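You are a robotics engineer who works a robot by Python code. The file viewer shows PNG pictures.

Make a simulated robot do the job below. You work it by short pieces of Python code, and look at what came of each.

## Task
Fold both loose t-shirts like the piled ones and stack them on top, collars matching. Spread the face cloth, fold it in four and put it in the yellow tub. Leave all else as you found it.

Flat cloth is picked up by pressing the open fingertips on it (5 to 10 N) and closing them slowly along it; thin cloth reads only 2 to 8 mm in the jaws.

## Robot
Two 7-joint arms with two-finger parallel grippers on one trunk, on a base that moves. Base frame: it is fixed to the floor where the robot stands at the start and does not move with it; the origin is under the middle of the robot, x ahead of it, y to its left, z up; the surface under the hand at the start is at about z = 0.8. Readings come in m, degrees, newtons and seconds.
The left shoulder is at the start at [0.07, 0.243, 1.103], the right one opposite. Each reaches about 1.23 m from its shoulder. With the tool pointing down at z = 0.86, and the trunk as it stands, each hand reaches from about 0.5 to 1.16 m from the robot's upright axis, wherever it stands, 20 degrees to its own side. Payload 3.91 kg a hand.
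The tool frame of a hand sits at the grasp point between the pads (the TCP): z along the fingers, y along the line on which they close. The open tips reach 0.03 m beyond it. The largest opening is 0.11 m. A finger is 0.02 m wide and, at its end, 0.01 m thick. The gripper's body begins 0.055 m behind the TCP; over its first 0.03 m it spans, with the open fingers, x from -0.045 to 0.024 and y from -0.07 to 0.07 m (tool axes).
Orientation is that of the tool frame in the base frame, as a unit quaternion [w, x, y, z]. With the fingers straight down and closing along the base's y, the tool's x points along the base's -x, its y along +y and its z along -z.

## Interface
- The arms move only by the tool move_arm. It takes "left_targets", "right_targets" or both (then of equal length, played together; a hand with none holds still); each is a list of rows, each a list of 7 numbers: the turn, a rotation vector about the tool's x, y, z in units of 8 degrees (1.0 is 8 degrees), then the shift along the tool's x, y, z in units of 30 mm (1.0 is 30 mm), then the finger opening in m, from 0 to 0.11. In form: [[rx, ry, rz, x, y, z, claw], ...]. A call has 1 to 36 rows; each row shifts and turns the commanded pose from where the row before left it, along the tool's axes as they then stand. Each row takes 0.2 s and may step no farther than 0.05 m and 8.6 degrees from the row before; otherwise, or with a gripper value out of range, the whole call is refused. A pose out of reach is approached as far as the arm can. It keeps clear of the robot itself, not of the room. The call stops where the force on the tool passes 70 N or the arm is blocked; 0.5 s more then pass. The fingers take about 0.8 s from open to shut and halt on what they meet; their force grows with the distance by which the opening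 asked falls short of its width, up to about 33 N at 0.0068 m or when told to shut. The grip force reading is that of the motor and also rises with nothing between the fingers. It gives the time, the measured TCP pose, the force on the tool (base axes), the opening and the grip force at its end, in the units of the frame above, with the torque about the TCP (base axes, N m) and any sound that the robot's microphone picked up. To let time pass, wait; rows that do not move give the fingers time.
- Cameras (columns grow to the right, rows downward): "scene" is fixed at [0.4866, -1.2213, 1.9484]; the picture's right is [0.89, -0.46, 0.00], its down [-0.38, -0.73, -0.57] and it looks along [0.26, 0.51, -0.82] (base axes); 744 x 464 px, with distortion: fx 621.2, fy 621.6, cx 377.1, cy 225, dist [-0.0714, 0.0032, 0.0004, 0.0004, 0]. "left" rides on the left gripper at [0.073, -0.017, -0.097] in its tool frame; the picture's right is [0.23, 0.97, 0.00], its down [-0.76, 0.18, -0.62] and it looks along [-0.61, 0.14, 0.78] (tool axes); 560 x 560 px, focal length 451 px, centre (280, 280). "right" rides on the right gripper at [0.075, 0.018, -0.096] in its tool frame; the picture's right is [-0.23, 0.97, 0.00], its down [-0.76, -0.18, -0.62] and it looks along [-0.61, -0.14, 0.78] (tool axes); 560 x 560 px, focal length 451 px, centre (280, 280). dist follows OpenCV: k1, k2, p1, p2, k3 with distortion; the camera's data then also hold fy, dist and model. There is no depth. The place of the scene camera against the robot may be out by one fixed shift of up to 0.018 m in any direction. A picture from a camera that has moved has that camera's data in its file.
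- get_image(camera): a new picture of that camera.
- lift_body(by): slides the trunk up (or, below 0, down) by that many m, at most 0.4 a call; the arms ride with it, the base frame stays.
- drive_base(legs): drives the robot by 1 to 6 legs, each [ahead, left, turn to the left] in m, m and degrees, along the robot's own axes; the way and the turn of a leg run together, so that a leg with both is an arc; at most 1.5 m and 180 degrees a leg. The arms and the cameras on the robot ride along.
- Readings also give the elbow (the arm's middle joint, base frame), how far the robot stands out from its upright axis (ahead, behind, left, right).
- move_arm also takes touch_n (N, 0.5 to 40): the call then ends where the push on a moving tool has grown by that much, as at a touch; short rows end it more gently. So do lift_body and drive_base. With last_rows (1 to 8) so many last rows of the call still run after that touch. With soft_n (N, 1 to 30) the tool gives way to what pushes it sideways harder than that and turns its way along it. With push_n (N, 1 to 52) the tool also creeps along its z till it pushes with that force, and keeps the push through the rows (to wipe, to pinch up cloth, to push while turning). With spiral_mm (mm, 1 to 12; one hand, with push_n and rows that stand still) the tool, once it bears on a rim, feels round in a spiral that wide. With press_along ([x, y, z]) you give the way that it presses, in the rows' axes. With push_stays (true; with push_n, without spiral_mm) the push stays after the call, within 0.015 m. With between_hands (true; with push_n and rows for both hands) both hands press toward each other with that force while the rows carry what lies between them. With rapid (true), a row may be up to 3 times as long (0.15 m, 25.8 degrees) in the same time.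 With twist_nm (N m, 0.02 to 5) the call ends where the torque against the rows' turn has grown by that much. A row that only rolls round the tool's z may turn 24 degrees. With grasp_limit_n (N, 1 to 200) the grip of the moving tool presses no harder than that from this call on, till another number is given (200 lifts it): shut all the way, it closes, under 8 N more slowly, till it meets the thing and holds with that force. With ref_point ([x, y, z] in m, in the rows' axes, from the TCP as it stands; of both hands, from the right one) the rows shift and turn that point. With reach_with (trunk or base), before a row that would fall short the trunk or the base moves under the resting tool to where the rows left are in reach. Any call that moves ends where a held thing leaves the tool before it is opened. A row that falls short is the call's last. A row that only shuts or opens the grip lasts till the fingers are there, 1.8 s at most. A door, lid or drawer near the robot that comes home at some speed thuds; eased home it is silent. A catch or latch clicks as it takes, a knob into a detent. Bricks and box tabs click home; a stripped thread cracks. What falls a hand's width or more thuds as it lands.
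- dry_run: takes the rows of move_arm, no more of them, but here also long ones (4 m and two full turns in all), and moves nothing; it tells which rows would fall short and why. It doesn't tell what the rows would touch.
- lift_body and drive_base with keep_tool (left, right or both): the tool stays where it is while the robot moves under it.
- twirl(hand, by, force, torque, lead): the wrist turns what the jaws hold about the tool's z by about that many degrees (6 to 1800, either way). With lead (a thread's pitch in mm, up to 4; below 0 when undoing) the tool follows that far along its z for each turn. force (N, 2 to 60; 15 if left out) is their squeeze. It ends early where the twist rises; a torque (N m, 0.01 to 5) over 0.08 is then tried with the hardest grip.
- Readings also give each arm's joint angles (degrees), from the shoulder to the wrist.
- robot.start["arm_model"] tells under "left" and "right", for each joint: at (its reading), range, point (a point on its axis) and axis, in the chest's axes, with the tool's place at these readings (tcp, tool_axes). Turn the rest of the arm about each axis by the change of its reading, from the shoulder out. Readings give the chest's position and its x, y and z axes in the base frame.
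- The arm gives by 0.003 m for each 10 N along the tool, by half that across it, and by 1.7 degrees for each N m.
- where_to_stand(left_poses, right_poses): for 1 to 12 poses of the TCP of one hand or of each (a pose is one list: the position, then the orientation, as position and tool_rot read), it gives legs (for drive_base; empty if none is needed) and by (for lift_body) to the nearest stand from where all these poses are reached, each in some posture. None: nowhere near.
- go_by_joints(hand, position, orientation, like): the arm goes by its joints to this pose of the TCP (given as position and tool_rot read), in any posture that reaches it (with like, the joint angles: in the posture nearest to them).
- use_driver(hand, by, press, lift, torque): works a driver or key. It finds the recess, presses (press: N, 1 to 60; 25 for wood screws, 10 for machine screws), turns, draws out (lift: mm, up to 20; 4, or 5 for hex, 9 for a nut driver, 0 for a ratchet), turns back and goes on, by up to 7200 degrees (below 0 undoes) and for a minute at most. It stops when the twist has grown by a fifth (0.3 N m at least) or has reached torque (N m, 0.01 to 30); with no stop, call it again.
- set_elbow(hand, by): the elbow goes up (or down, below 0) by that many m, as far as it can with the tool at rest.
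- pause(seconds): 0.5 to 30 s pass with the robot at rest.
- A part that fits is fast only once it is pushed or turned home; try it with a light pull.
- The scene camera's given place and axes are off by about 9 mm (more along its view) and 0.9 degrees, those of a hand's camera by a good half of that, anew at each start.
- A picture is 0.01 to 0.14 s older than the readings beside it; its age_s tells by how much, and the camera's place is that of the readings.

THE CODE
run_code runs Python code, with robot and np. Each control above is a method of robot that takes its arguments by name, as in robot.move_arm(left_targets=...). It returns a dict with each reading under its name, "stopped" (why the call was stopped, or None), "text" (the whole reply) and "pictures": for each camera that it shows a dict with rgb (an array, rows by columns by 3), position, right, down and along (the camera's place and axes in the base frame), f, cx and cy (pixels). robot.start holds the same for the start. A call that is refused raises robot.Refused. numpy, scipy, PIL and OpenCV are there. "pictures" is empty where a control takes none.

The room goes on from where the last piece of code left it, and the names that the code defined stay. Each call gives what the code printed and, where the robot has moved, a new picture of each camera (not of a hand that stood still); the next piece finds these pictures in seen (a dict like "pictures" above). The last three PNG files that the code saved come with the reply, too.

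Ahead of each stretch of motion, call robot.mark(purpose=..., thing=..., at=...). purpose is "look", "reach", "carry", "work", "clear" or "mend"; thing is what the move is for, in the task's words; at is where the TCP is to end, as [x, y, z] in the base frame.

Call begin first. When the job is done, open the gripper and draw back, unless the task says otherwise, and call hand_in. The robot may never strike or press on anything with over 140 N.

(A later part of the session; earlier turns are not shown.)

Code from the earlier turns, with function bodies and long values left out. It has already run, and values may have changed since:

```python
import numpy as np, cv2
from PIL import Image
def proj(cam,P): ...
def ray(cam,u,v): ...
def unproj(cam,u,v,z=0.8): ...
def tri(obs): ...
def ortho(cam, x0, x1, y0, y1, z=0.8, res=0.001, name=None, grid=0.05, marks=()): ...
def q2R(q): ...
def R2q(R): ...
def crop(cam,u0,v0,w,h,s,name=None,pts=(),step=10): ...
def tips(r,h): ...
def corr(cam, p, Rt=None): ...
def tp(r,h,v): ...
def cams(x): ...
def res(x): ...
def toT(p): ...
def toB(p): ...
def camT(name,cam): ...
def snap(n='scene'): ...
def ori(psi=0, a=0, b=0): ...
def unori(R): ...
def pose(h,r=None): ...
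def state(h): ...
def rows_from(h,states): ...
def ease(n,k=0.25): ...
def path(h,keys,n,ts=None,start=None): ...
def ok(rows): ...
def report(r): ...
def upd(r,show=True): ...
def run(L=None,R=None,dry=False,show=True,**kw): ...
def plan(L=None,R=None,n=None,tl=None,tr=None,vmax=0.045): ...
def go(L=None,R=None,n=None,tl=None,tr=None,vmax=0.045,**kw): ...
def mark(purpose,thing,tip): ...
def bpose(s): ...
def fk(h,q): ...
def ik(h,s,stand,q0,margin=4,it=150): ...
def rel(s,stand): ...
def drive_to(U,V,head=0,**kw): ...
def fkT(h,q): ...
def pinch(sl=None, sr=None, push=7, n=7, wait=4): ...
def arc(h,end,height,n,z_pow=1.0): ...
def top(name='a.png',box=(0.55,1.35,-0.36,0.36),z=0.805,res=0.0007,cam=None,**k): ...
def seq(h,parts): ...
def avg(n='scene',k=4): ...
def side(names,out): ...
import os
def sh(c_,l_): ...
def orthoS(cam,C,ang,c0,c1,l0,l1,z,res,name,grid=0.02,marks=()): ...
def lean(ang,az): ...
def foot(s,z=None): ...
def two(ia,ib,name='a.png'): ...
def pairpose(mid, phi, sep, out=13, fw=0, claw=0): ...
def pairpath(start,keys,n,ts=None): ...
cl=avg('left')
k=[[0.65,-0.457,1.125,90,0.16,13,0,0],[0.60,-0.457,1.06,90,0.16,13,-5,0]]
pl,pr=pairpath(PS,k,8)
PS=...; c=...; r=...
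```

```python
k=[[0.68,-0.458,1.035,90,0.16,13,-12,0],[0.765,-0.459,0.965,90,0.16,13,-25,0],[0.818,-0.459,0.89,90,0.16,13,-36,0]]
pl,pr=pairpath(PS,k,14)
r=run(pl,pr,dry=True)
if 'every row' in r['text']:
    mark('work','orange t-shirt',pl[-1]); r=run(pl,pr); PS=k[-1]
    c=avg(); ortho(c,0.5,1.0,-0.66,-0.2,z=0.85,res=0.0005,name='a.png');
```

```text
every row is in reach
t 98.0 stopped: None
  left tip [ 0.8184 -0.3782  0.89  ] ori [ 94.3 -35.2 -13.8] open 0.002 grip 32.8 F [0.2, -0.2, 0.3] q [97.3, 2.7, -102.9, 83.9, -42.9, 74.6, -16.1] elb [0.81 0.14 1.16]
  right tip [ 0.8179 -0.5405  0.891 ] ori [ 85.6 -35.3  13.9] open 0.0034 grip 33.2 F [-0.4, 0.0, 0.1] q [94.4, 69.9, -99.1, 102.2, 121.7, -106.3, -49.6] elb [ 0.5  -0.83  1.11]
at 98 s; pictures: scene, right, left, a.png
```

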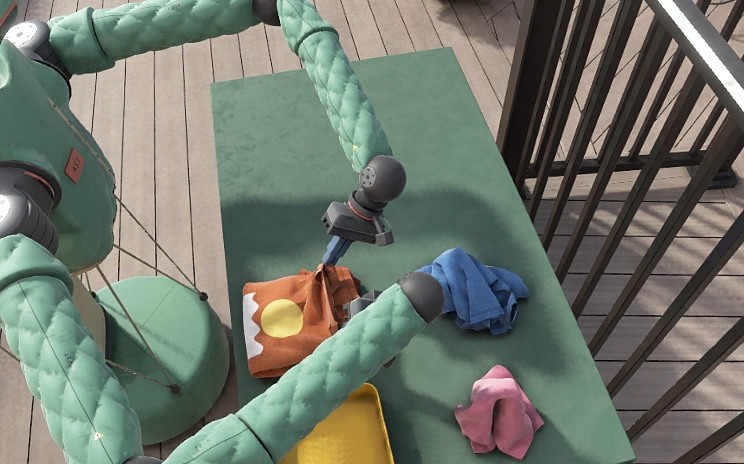

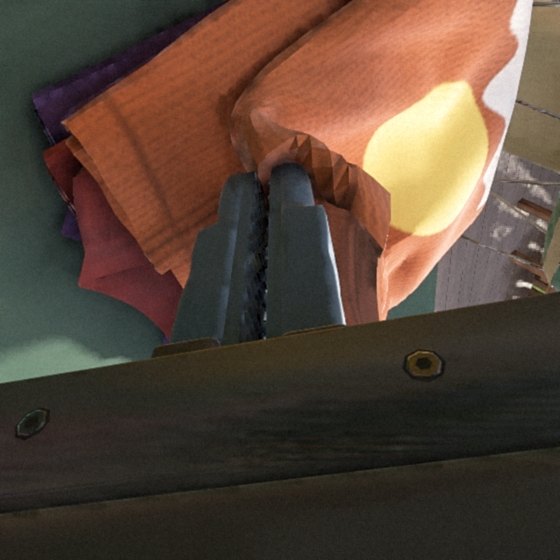

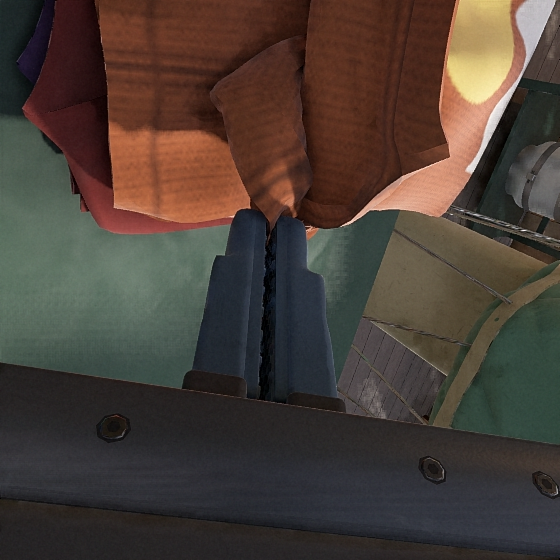

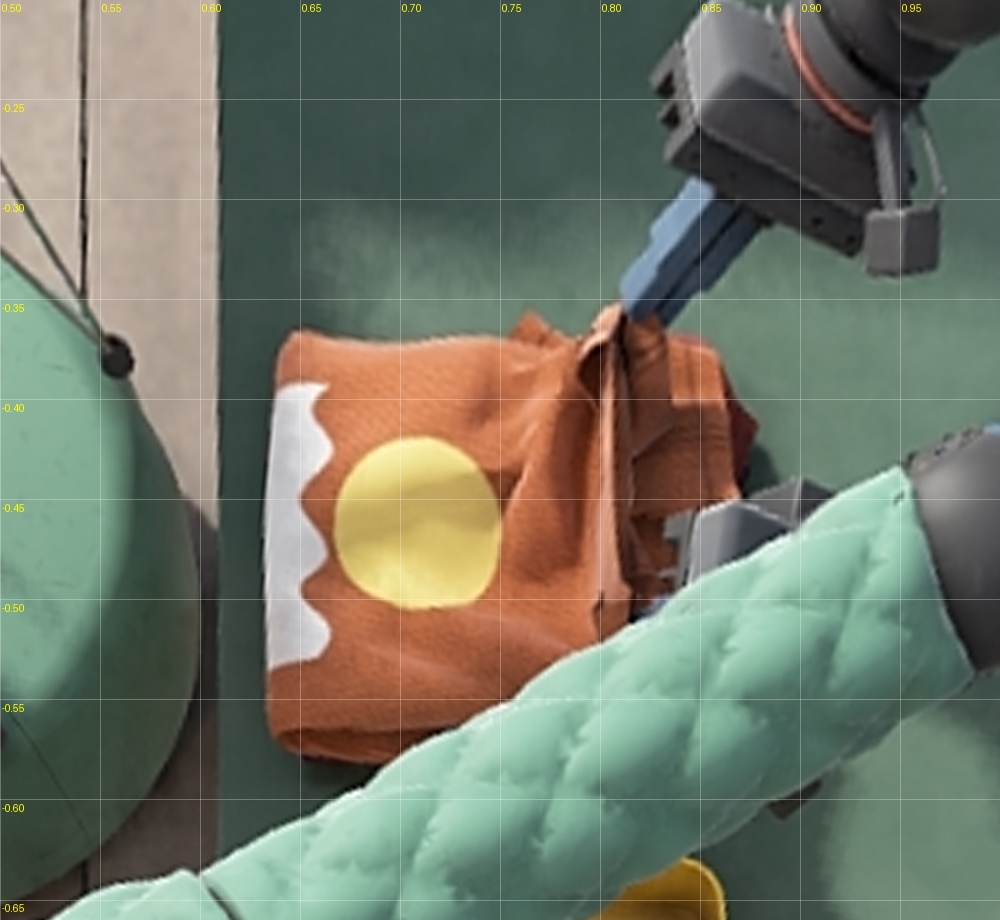

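```python
for fw in(-50,-60,-70):
    k=[[0.826,-0.459,0.885,90,0.158,10,fw,0]]
    pl,pr=pairpath(PS,k,8); print(fw,end=' '); run(pl,pr,dry=True)
crop(c,235,240,150,150,7,'a.png');
```

```text
-50 every row is in reach
-60 every row is in reach
-70 every row is in reach
at 98 s; pictures: scene, a.png
```

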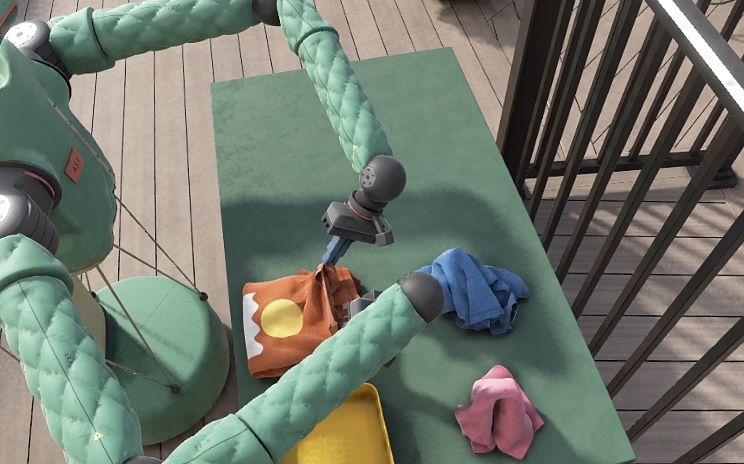

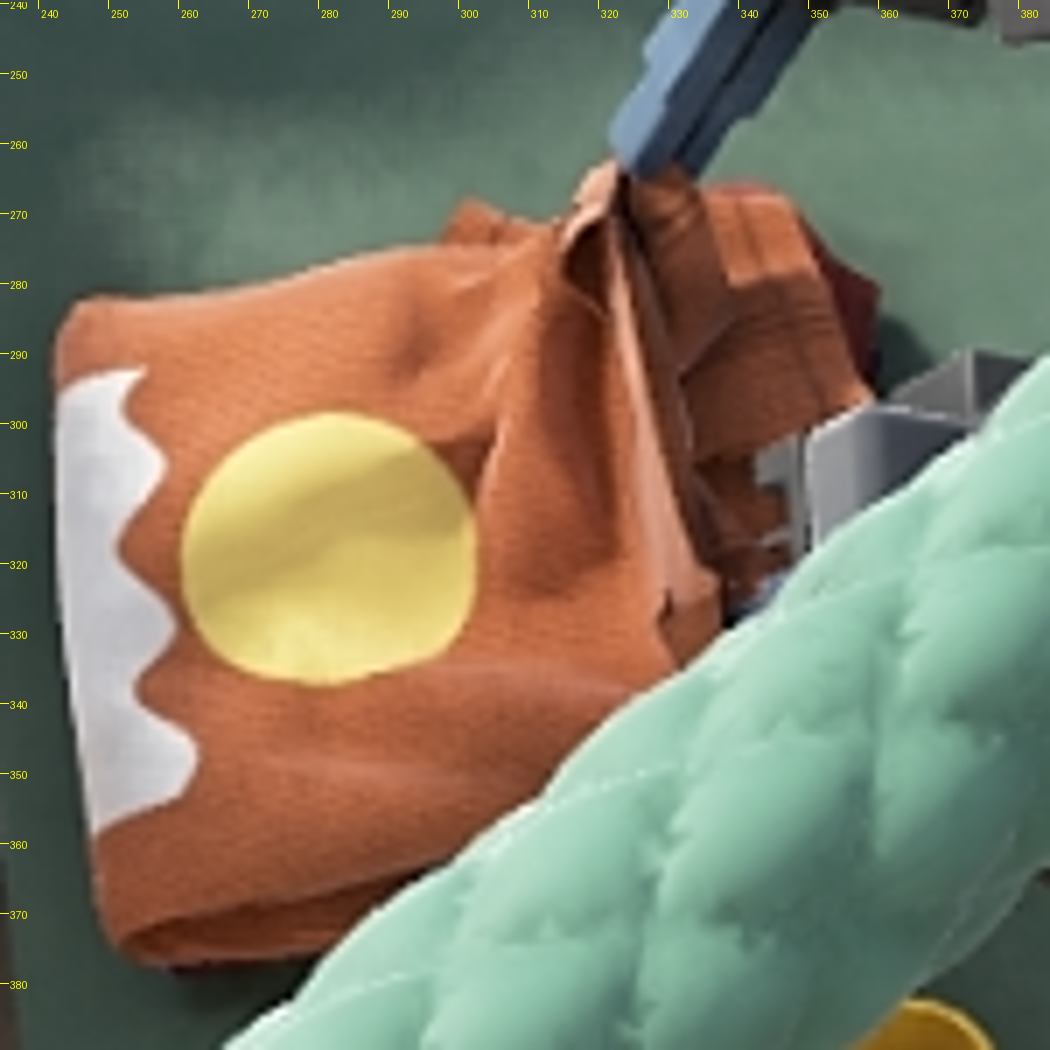

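```python
k=[[0.828,-0.465,0.886,90,0.17,9,-68,0]]
pl,pr=pairpath(PS,k,8); mark('work','orange t-shirt',pl[-1]); r=run(pl,pr); PS=k[-1]
c=avg(); crop(c,235,240,150,150,7,'a.png');
```

```text
t 100.8 stopped: None
  left tip [ 0.8282 -0.3801  0.8853] ori [ 95.8 -67.6 -11.5] open 0.002 grip 33.2 F [0.2, -0.9, 0.5] q [86.3, -2.4, -99.8, 66.0, -23.4, 97.4, -18.0] elb [0.81 0.09 1.06]
  right tip [ 0.8288 -0.5487  0.8851] ori [ 84.  -66.6  11. ] open 0.0034 grip 33.2 F [-0.2, 0.7, 0.4] q [116.4, 49.1, -146.4, 88.2, 146.4, -115.0, -62.5] elb [ 0.62 -0.73  1.24]
at 101 s; pictures: scene, right, left, a.png
```

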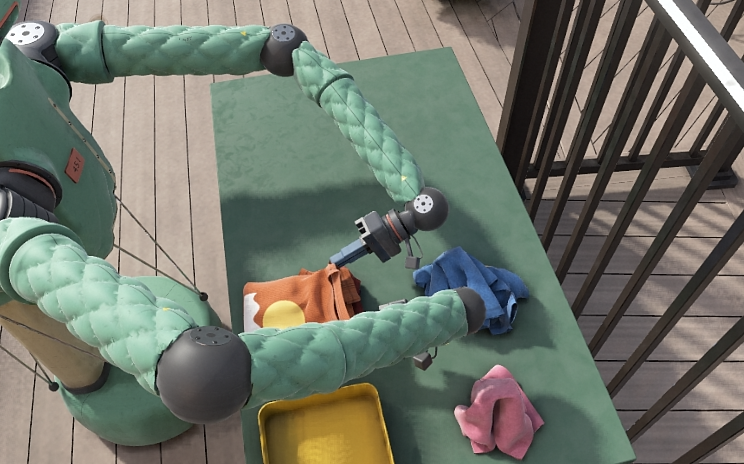

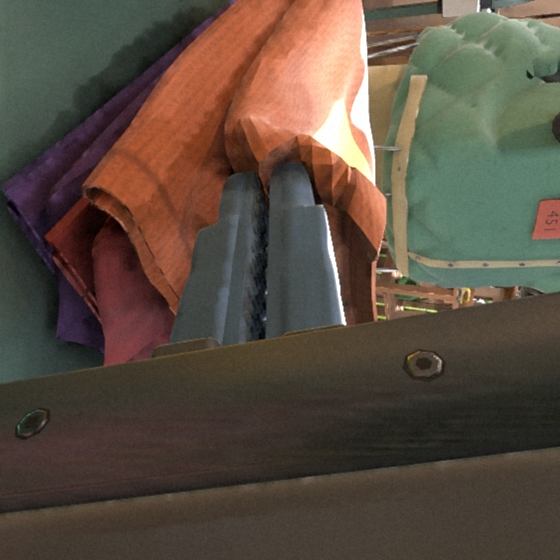

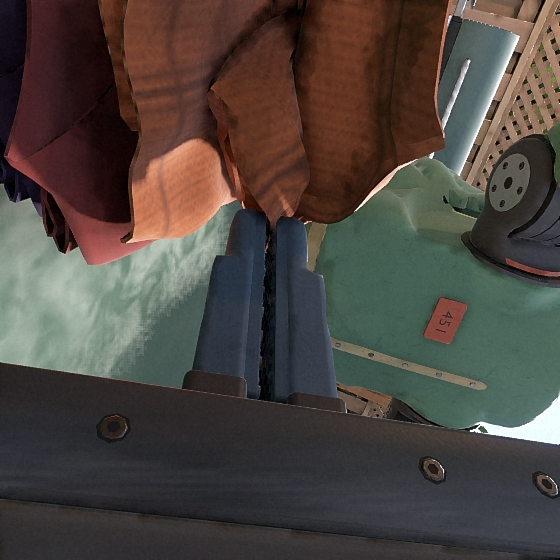

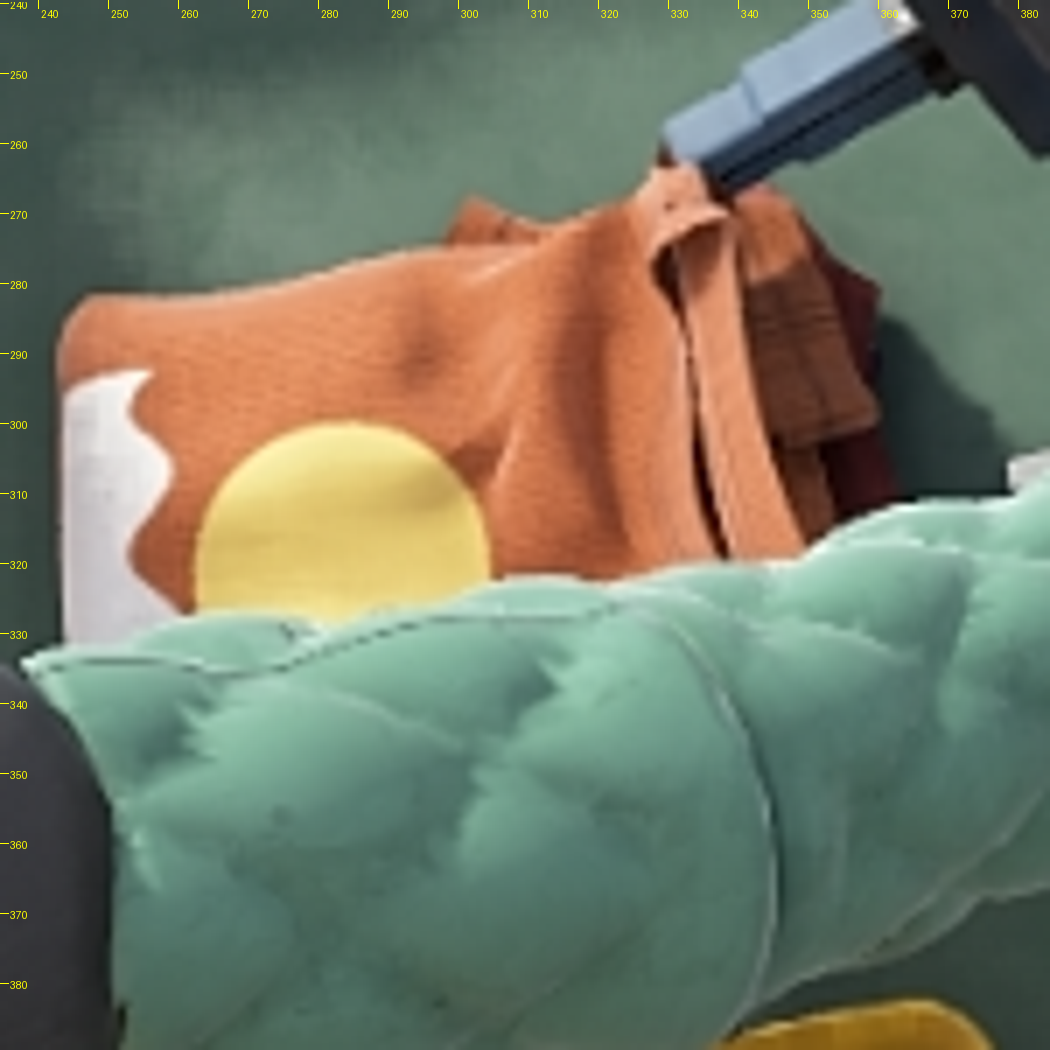

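```python
pl1,pr1=pairpath(PS,[[0.829,-0.465,0.884,90,0.17,9,-66,0.018]],3)
pl1[:,6]=0.018;pr1[:,6]=0.018
pl2,pr2=pairpath([0.829,-0.465,0.884,90,0.17,9,-66,0.018],[[0.875,-0.465,0.895,90,0.20,9,-58,0.018],[0.885,-0.465,0.94,90,0.22,12,-30,0.018],[0.80,-0.465,0.975,90,0.20,13,0,0.018]],13)
pl=np.vstack([pl1,pl2]);pr=np.vstack([pr1,pr2]); print(ok(rows_from('left',pl)),ok(rows_from('right',pr)))
r=run(pl,pr,dry=True)
if 'every row' in r['text']:
    mark('clear','orange t-shirt',pl[-1]); r=run(pl,pr); PS=[0.80,-0.465,0.975,90,0.20,13,0,0.018]
    c=avg(); crop(c,235,240,150,150,7,'a.png');
```

```text
False False
every row is in reach
Traceback (most recent call last):
  File "code44", line 8, in <module>
    mark('clear','orange t-shirt',pl[-1]); r=run(pl,pr); PS=[0.80,-0.465,0.975,90,0.20,13,0,0.018]
                                             ~~~^^^^^^^
  File "code6", line 50, in run
    r=robot.move_arm(**a,**kw)
Refused: row 8 steps farther than a row can; nothing moved
at 101 s; pictures: scene
```

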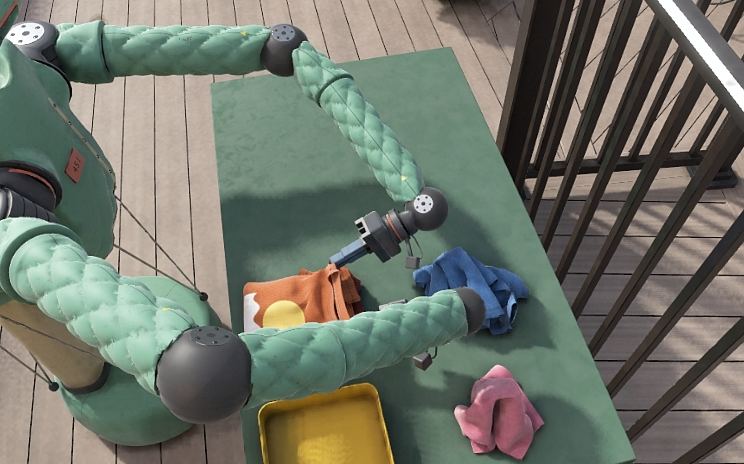

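```python
def pp_auto(start,keys,n0,pre=None,ts=None):
    for n in range(n0,37):
        pl,pr=pairpath(start,keys,n,ts)
        if pre is not None: pl=np.vstack([pre[0],pl]);pr=np.vstack([pre[1],pr])
        if ok(rows_from('left',pl)) and ok(rows_from('right',pr)): return pl,pr
    raise Exception('too long')
pl,pr=pp_auto([0.829,-0.465,0.884,90,0.17,9,-66,0.018],[[0.875,-0.465,0.895,90,0.20,9,-58,0.018],[0.885,-0.465,0.94,90,0.22,12,-30,0.018],[0.80,-0.465,0.975,90,0.20,13,0,0.018]],13,pre=(pl1,pr1),ts=[.25,.6,1])
mark('clear','orange t-shirt',pl[-1]); r=run(pl,pr); PS=[0.80,-0.465,0.975,90,0.20,13,0,0.018]
c=avg(); crop(c,235,240,150,150,7,'a.png');
```

```text
t 105.7 stopped: None
  left tip [ 0.7997 -0.365   0.975 ] ori [ 90.    0.1 -12.9] open 0.018 grip 0.1 F [0.4, -0.2, 0.3] q [116.9, 4.5, -106.9, 102.8, -66.0, 58.5, -0.4] elb [0.76 0.16 1.34]
  right tip [ 0.8002 -0.5663  0.9754] ori [89.8 -0.6 12.9] open 0.0184 grip 0.0 F [-0.2, -0.2, 0.2] q [128.0, 83.2, -120.2, 118.0, 108.2, -87.5, -54.8] elb [ 0.37 -0.87  1.15]
at 106 s; pictures: scene, right, left, a.png
```

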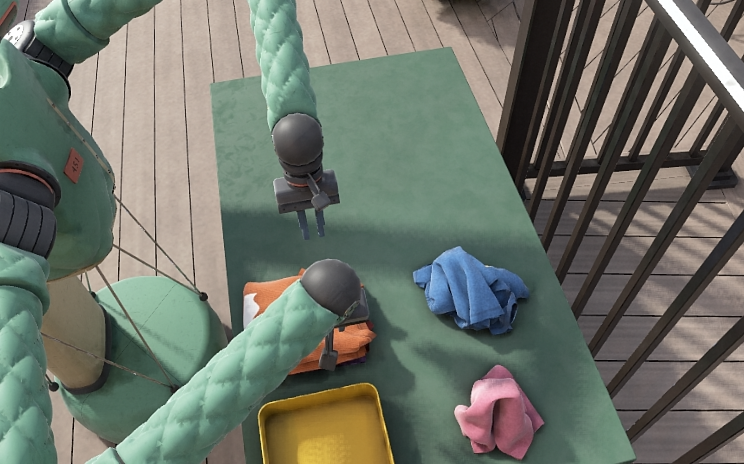

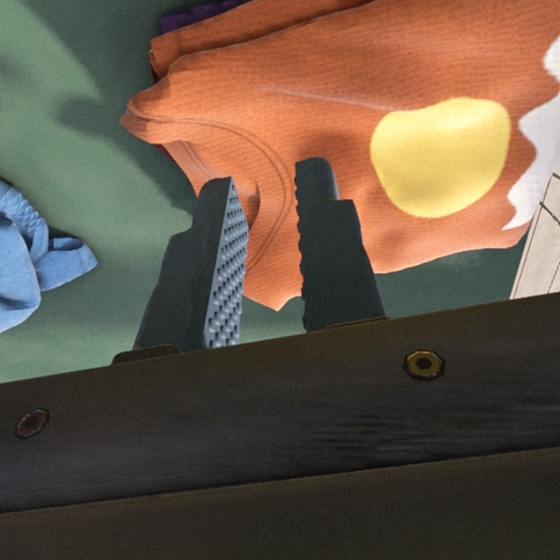

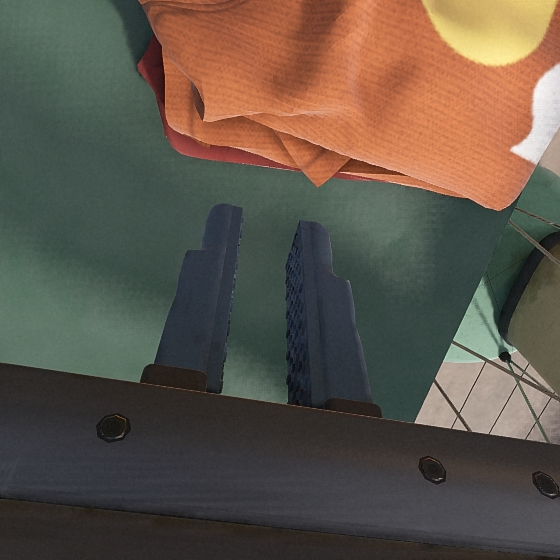

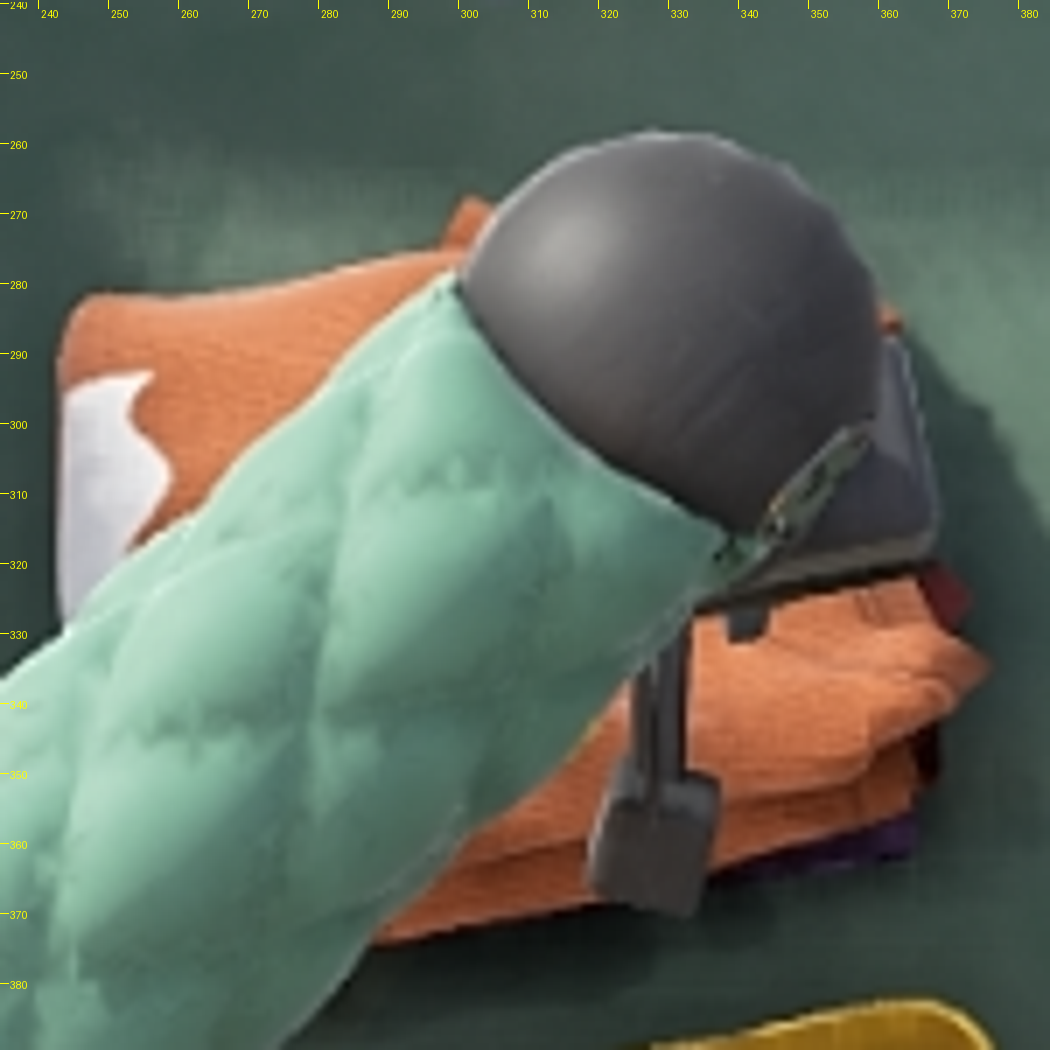

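```python
cr=avg('right');cl=avg('left')
print('sleeve tip',tri([(cl,319,186),(c,301.8,267.5)]),'collar R',tri([(cr,121,122),(c,376,334.5)]),'sun',tri([(cr,440,157),(cl,490,-5)]))
ortho(cr,0.58,0.95,-0.62,-0.3,z=0.858,res=0.0005,name='a.png');ortho(cl,0.58,0.95,-0.62,-0.3,z=0.855,res=0.0005,name='b2.png');side(['a.png','b2.png'],'a.png');os.remove('b2.png')
c=avg(k=10); crop(c,405,235,135,110,10,'b.png');
```

```text
sleeve tip (array([ 0.76546477, -0.35984942,  0.85883846]), [0.000572681878733277, 0.0005726818787330723]) collar R (array([ 0.88361545, -0.54172728,  0.85985505]), [0.0009292553869162438, 0.0009292553869163303]) sun (array([ 0.70977668, -0.4710772 ,  0.86332309]), [0.0018591294432475246, 0.0018591294432474994])
at 106 s; pictures: a.png, b.png
```

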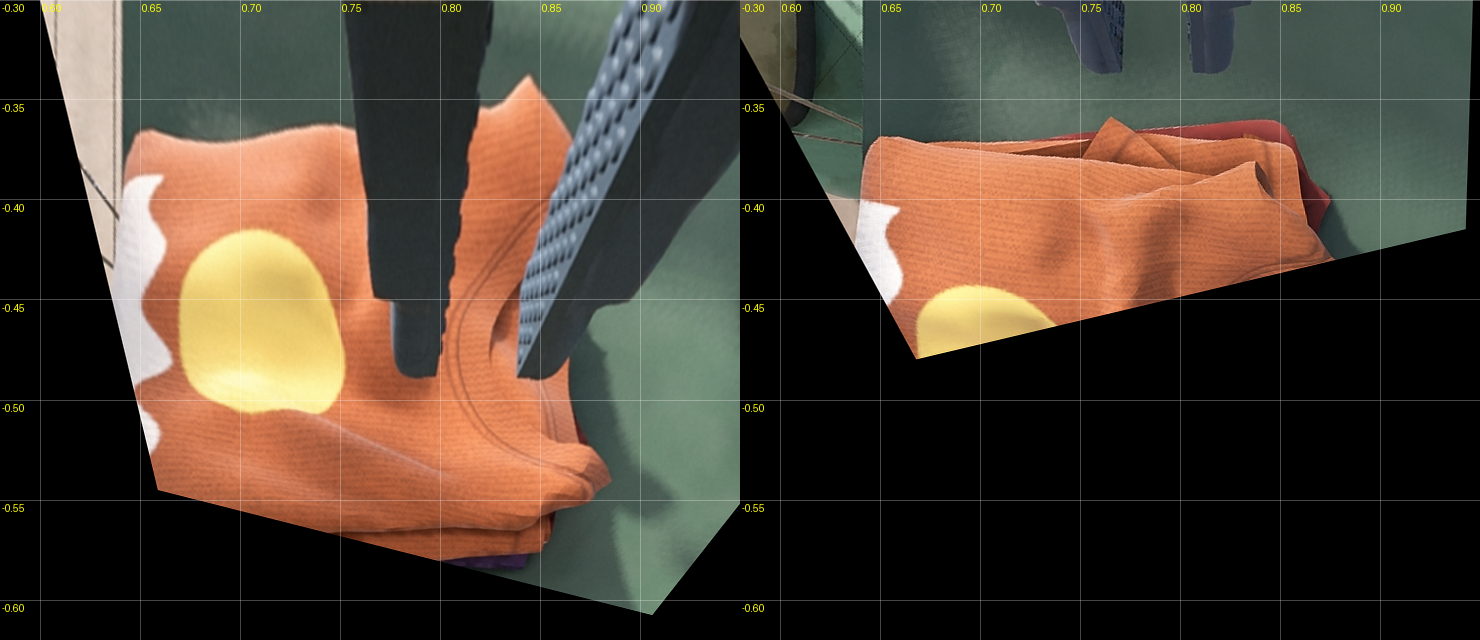

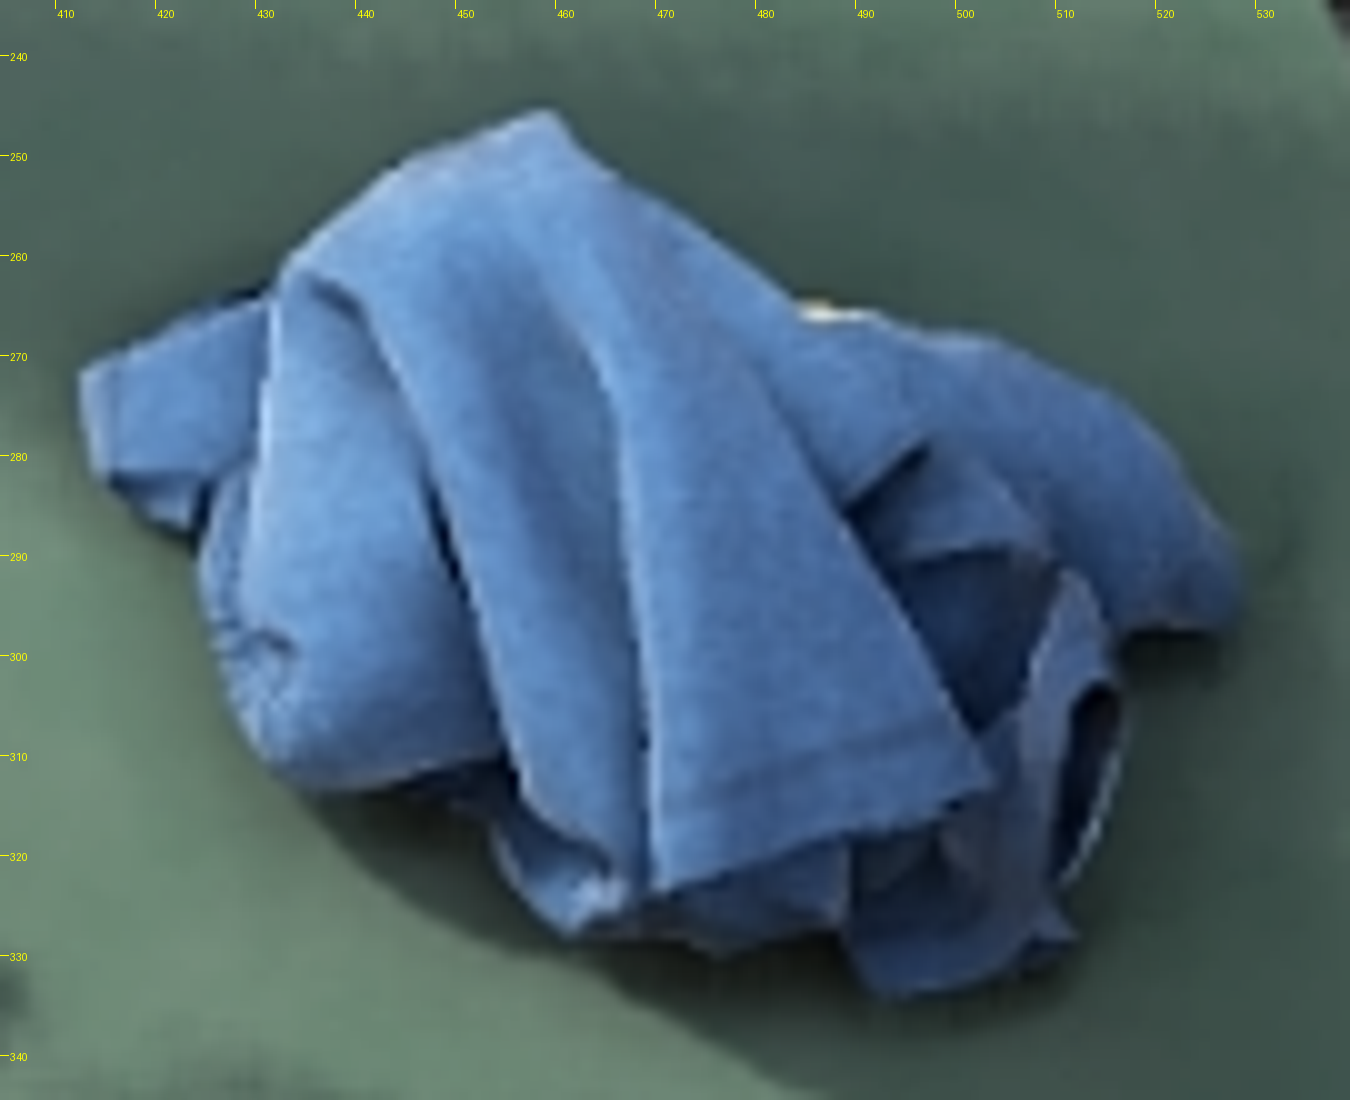

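```python
cB=c
print([np.round(unproj(c,504,313,z),3) for z in(0.83,0.85,0.87)])
Lk=[(0.85,-0.12,1.03,60,0,0,0.04)]
Rk=[(1.09,-0.60,0.97,75,0,0,0.06)]
r=go(Lk,Rk,dry=True)
if 'every row' in r['text']:
    mark('reach','blue t-shirt',Rk[-1]); r=go(R=Rk); cr=avg('right'); crop(cr,0,0,560,400,2.8,'a.png',step=20)
```

```text
[array([ 1.15, -0.54,  0.83]), array([ 1.144, -0.549,  0.85 ]), array([ 1.137, -0.558,  0.87 ])]
every row is in reach
t 107.8 stopped: None
  left tip [ 0.7996 -0.365   0.9752] ori [ 90.    0.1 -12.9] open 0.018 grip 0.1 F [0.2, -0.4, 0.6] q [117.0, 4.5, -106.9, 102.9, -66.0, 58.5, -0.2] elb [0.75 0.16 1.34]
  right tip [ 1.0899 -0.5997  0.9705] ori [75.  -0.1  0.2] open 0.0602 grip 0.1 F [-0.4, -0.6, 0.4] q [117.4, 52.1, -123.8, 77.7, 108.9, -82.3, -54.7] elb [ 0.6  -0.74  1.25]
at 108 s; pictures: scene, right, a.png
```

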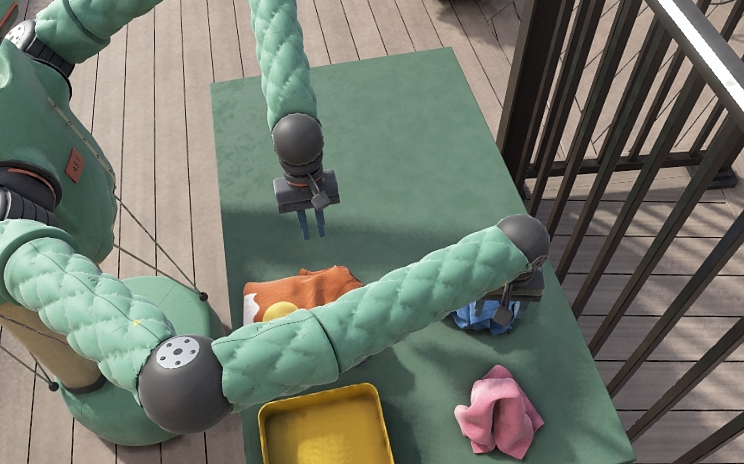

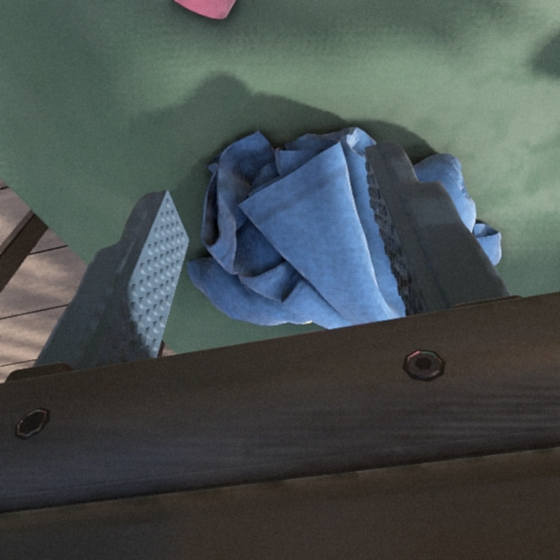

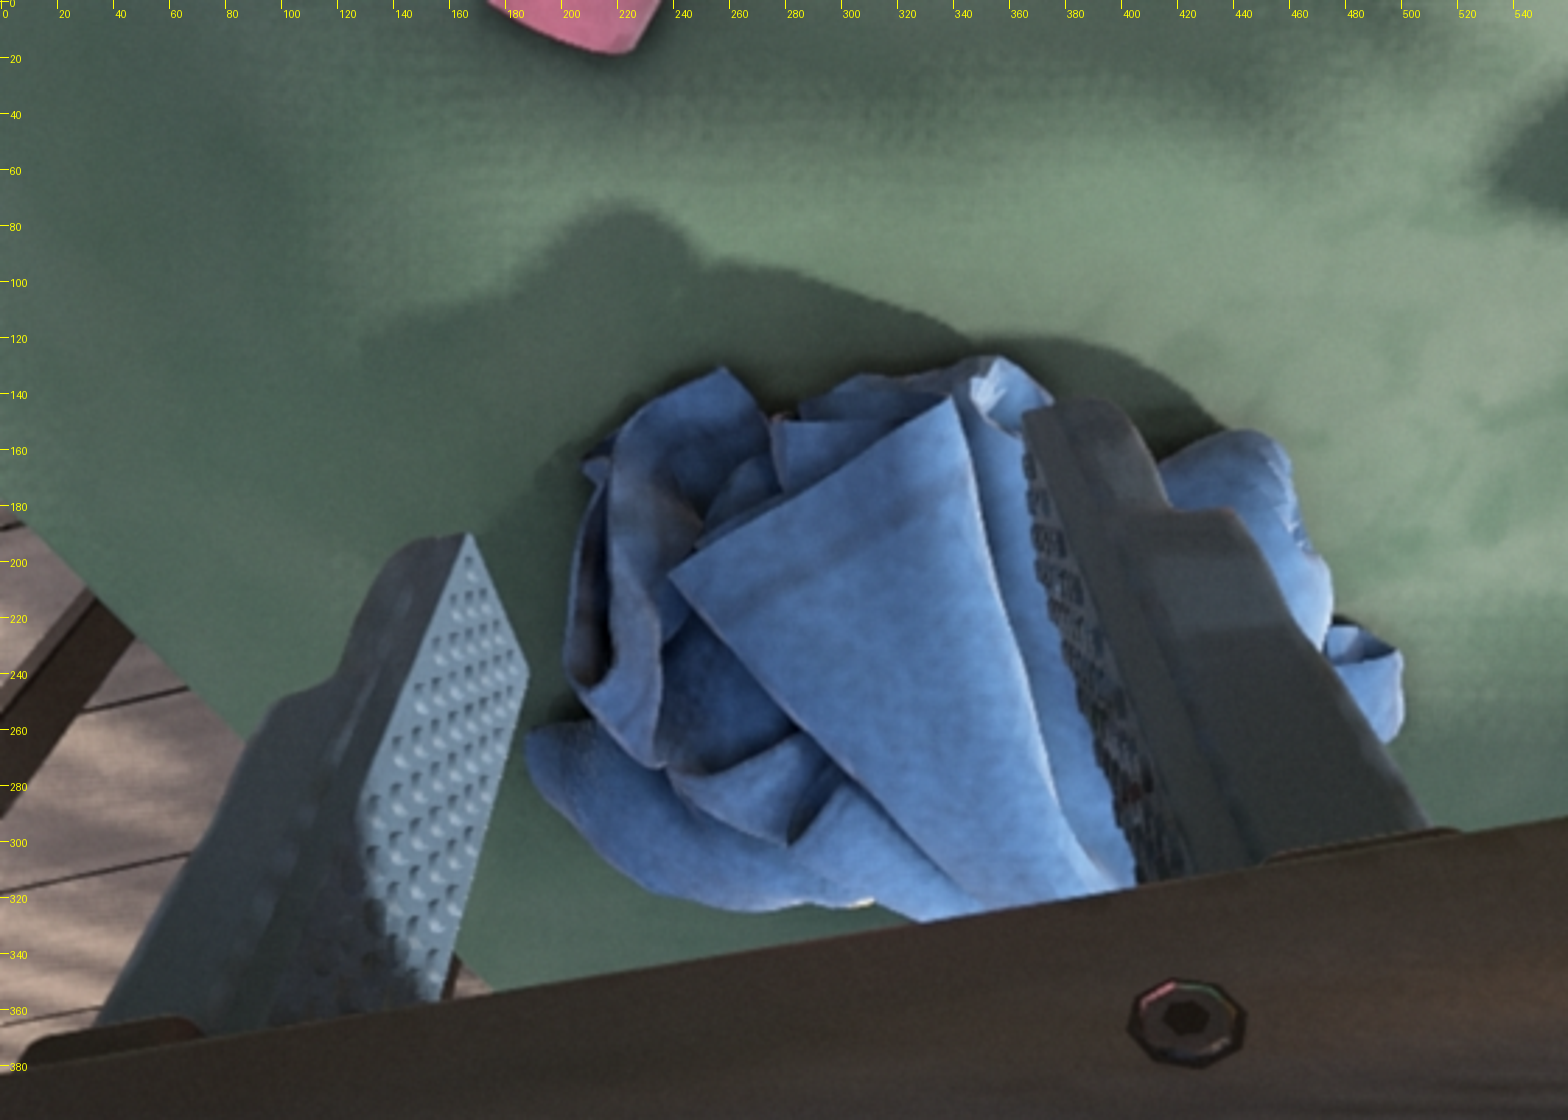

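```python
for nm,a,b in [('corner',(238.3,205),(504,313)),('pleat',(339,141.5),(469.8,324)),('low',(258,130.5),(492,334)),('collar',(208,166),(512.3,328.3)),('sleeve',(187,265),(528.7,295)),('pk',(234,274),(511,291)),('p2',(355,127),(461,328)),('p3',(281,301),(497,278))]:
    p,e_=tri([(cr,*a),(cB,*b)]); print(nm,np.round(p,4),np.round(e_[0],4))
im=crop(cr,180,110,200,200,6,step=20); a=np.array(im).astype(float); a=np.clip((a-20)*1.6,0,255).astype(np.uint8); Image.fromarray(a).save('a.png')
```

```text
corner [ 1.1662 -0.5171  0.7822] 0.0006
pleat [ 1.072  -0.5522  0.8418] 0.0008
low [ 1.118  -0.5689  0.8073] 0.0004
collar [ 1.174  -0.5514  0.7714] 0.0009
sleeve [ 1.2236 -0.4996  0.8052] 0.0
pk [ 1.1709 -0.5073  0.8574] 0.001
p2 [ 1.0612 -0.5408  0.8057] 0.0006
p3 [ 1.15   -0.4778  0.8672] 0.0003
at 108 s; pictures: a.png
```

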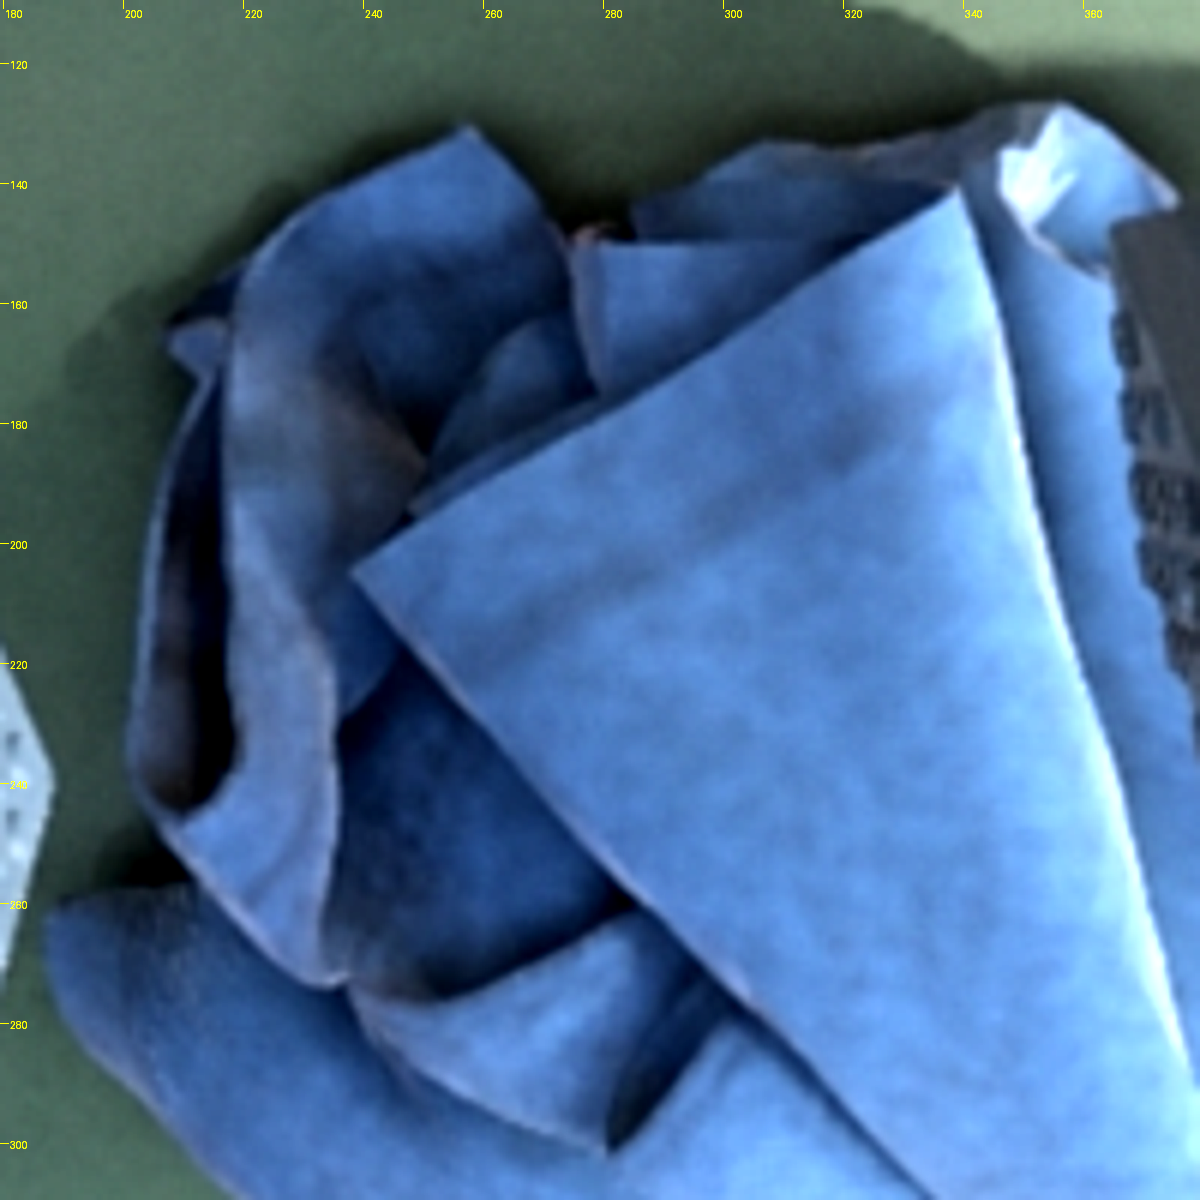

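```python
cr1=cr
Rk=[(1.155,-0.565,0.925,115,-8,0,0.06)]
r=go(R=Rk,dry=True)
if 'every row' in r['text']:
    mark('reach','blue t-shirt',Rk[-1]); r=go(R=Rk); cr=avg('right')
    def bright(im,name,g=1.6,o=15): Image.fromarray(np.clip((np.array(im).astype(float)-o)*g,0,255).astype(np.uint8)).save(name)
    bright(crop(cr,100,20,460,340,3.4,step=20),'a.png',1.3)
```

```text
every row is in reach
t 109.5 stopped: None
  left tip [ 0.7998 -0.365   0.975 ] ori [ 90.    0.1 -12.9] open 0.018 grip 0.0 F [0.3, 0.0, 0.6] q [117.0, 4.4, -106.9, 102.9, -66.1, 58.5, -0.2] elb [0.75 0.16 1.34]
  right tip [ 1.1553 -0.5647  0.9254] ori [ 1.149e+02 -7.900e+00  1.000e-01] open 0.0602 grip 0.0 F [-0.5, -0.9, 0.3] q [107.1, 41.4, -118.9, 61.0, 112.0, -88.6, -99.6] elb [ 0.69 -0.67  1.21]
at 109 s; pictures: scene, right, a.png
```

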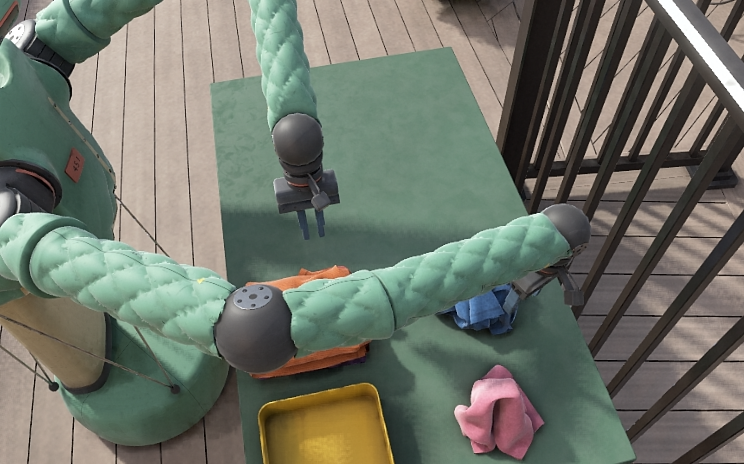

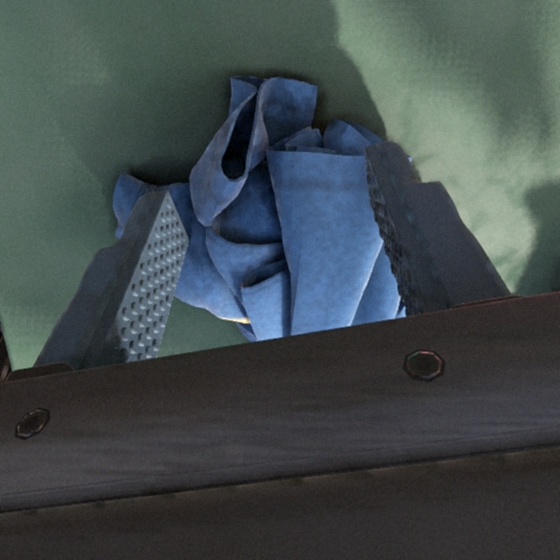

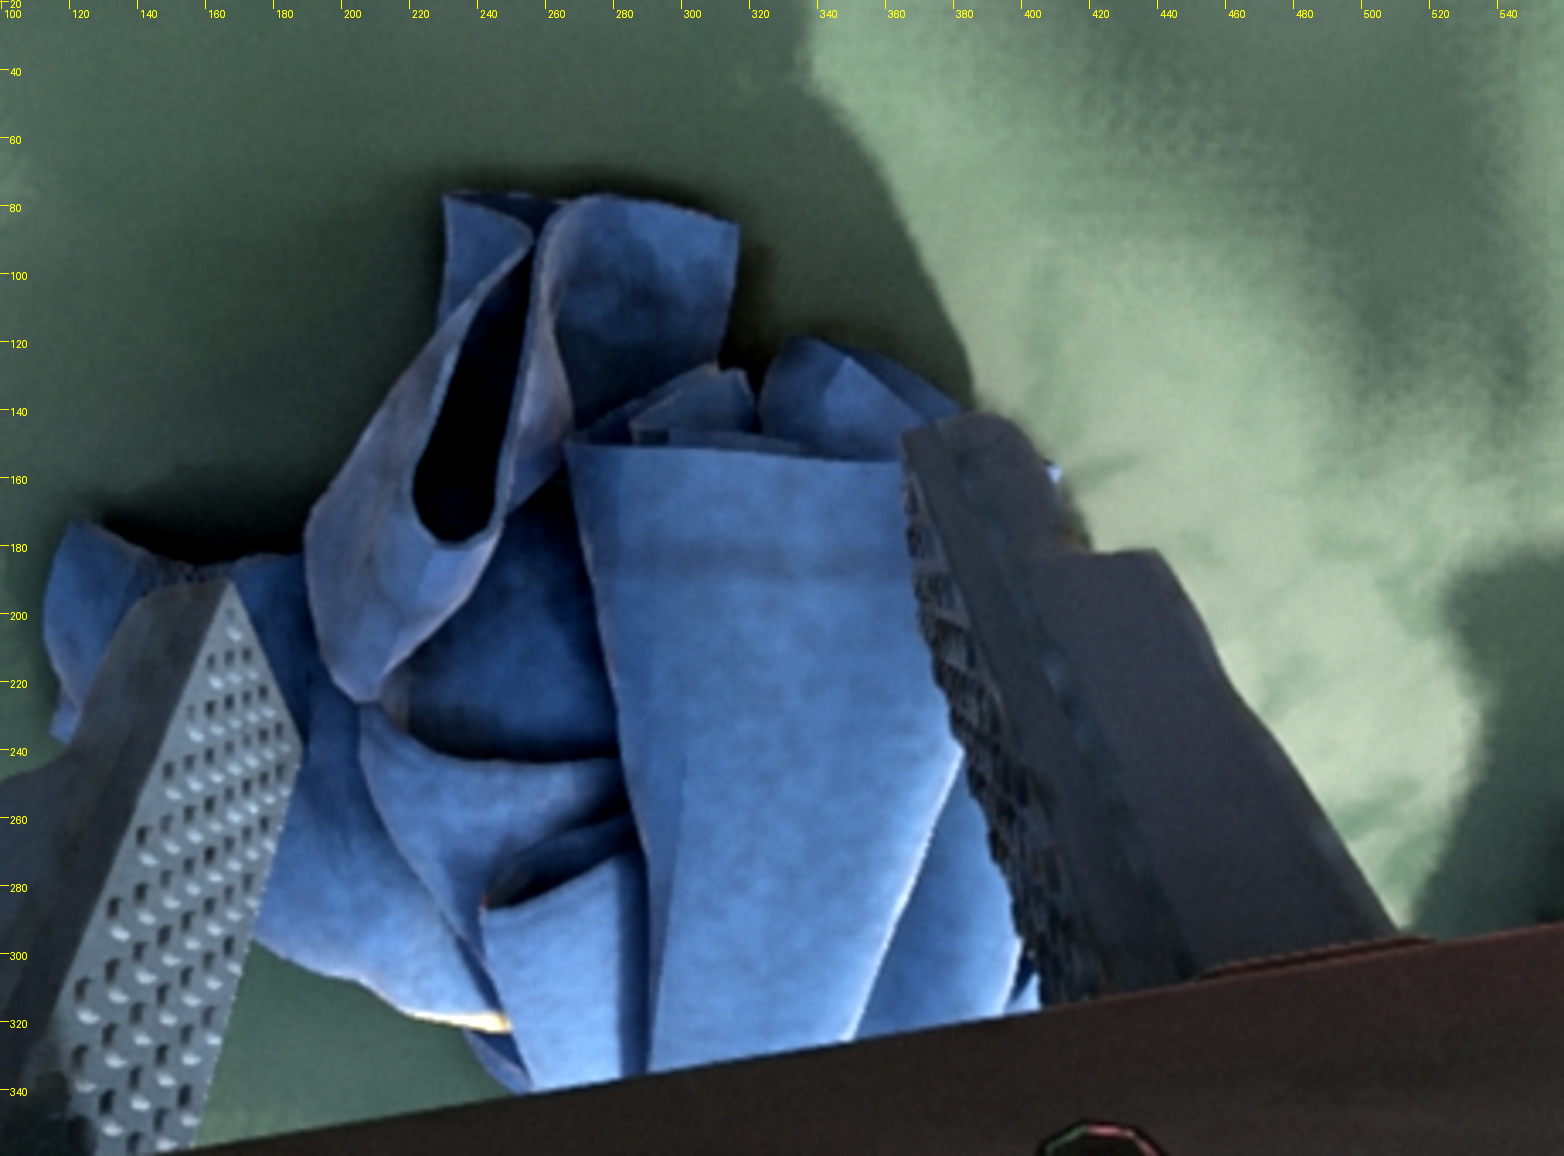

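```python
for nm,a,b,c_ in [('corner',(238.3,205),(504,313),(266,150)),('low',(258,130.5),(492,334),(317,85)),('collar',(208,166),(512.3,328.3),(230.5,77)),('sleeve',(187,265),(528.7,295),(122,172)),('pk',(234,274),(511,291),(205,226)),('p3',(281,301),(497,278),(241,287))]:
    p,e_=tri([(cr1,*a),(cB,*b),(cr,*c_)]); print(nm,np.round(p,4),np.round(e_,4))
cr2=cr
bright(crop(cr,230,110,150,150,8,step=20),'a.png',2.2,25)
```

```text
corner [ 1.1443 -0.5462  0.8469] [0.0008 0.0013 0.0006]
low [ 1.1173 -0.5695  0.8098] [0.0002 0.0007 0.0007]
collar [ 1.1619 -0.5641  0.8056] [0.0017 0.0021 0.0004]
sleeve [ 1.2134 -0.5109  0.8251] [0.0013 0.0027 0.0023]
pk [ 1.1693 -0.5092  0.8612] [0.001  0.0011 0.0004]
p3 [ 1.1481 -0.4809  0.8723] [0.0007 0.0006 0.0003]
at 109 s; pictures: a.png
```

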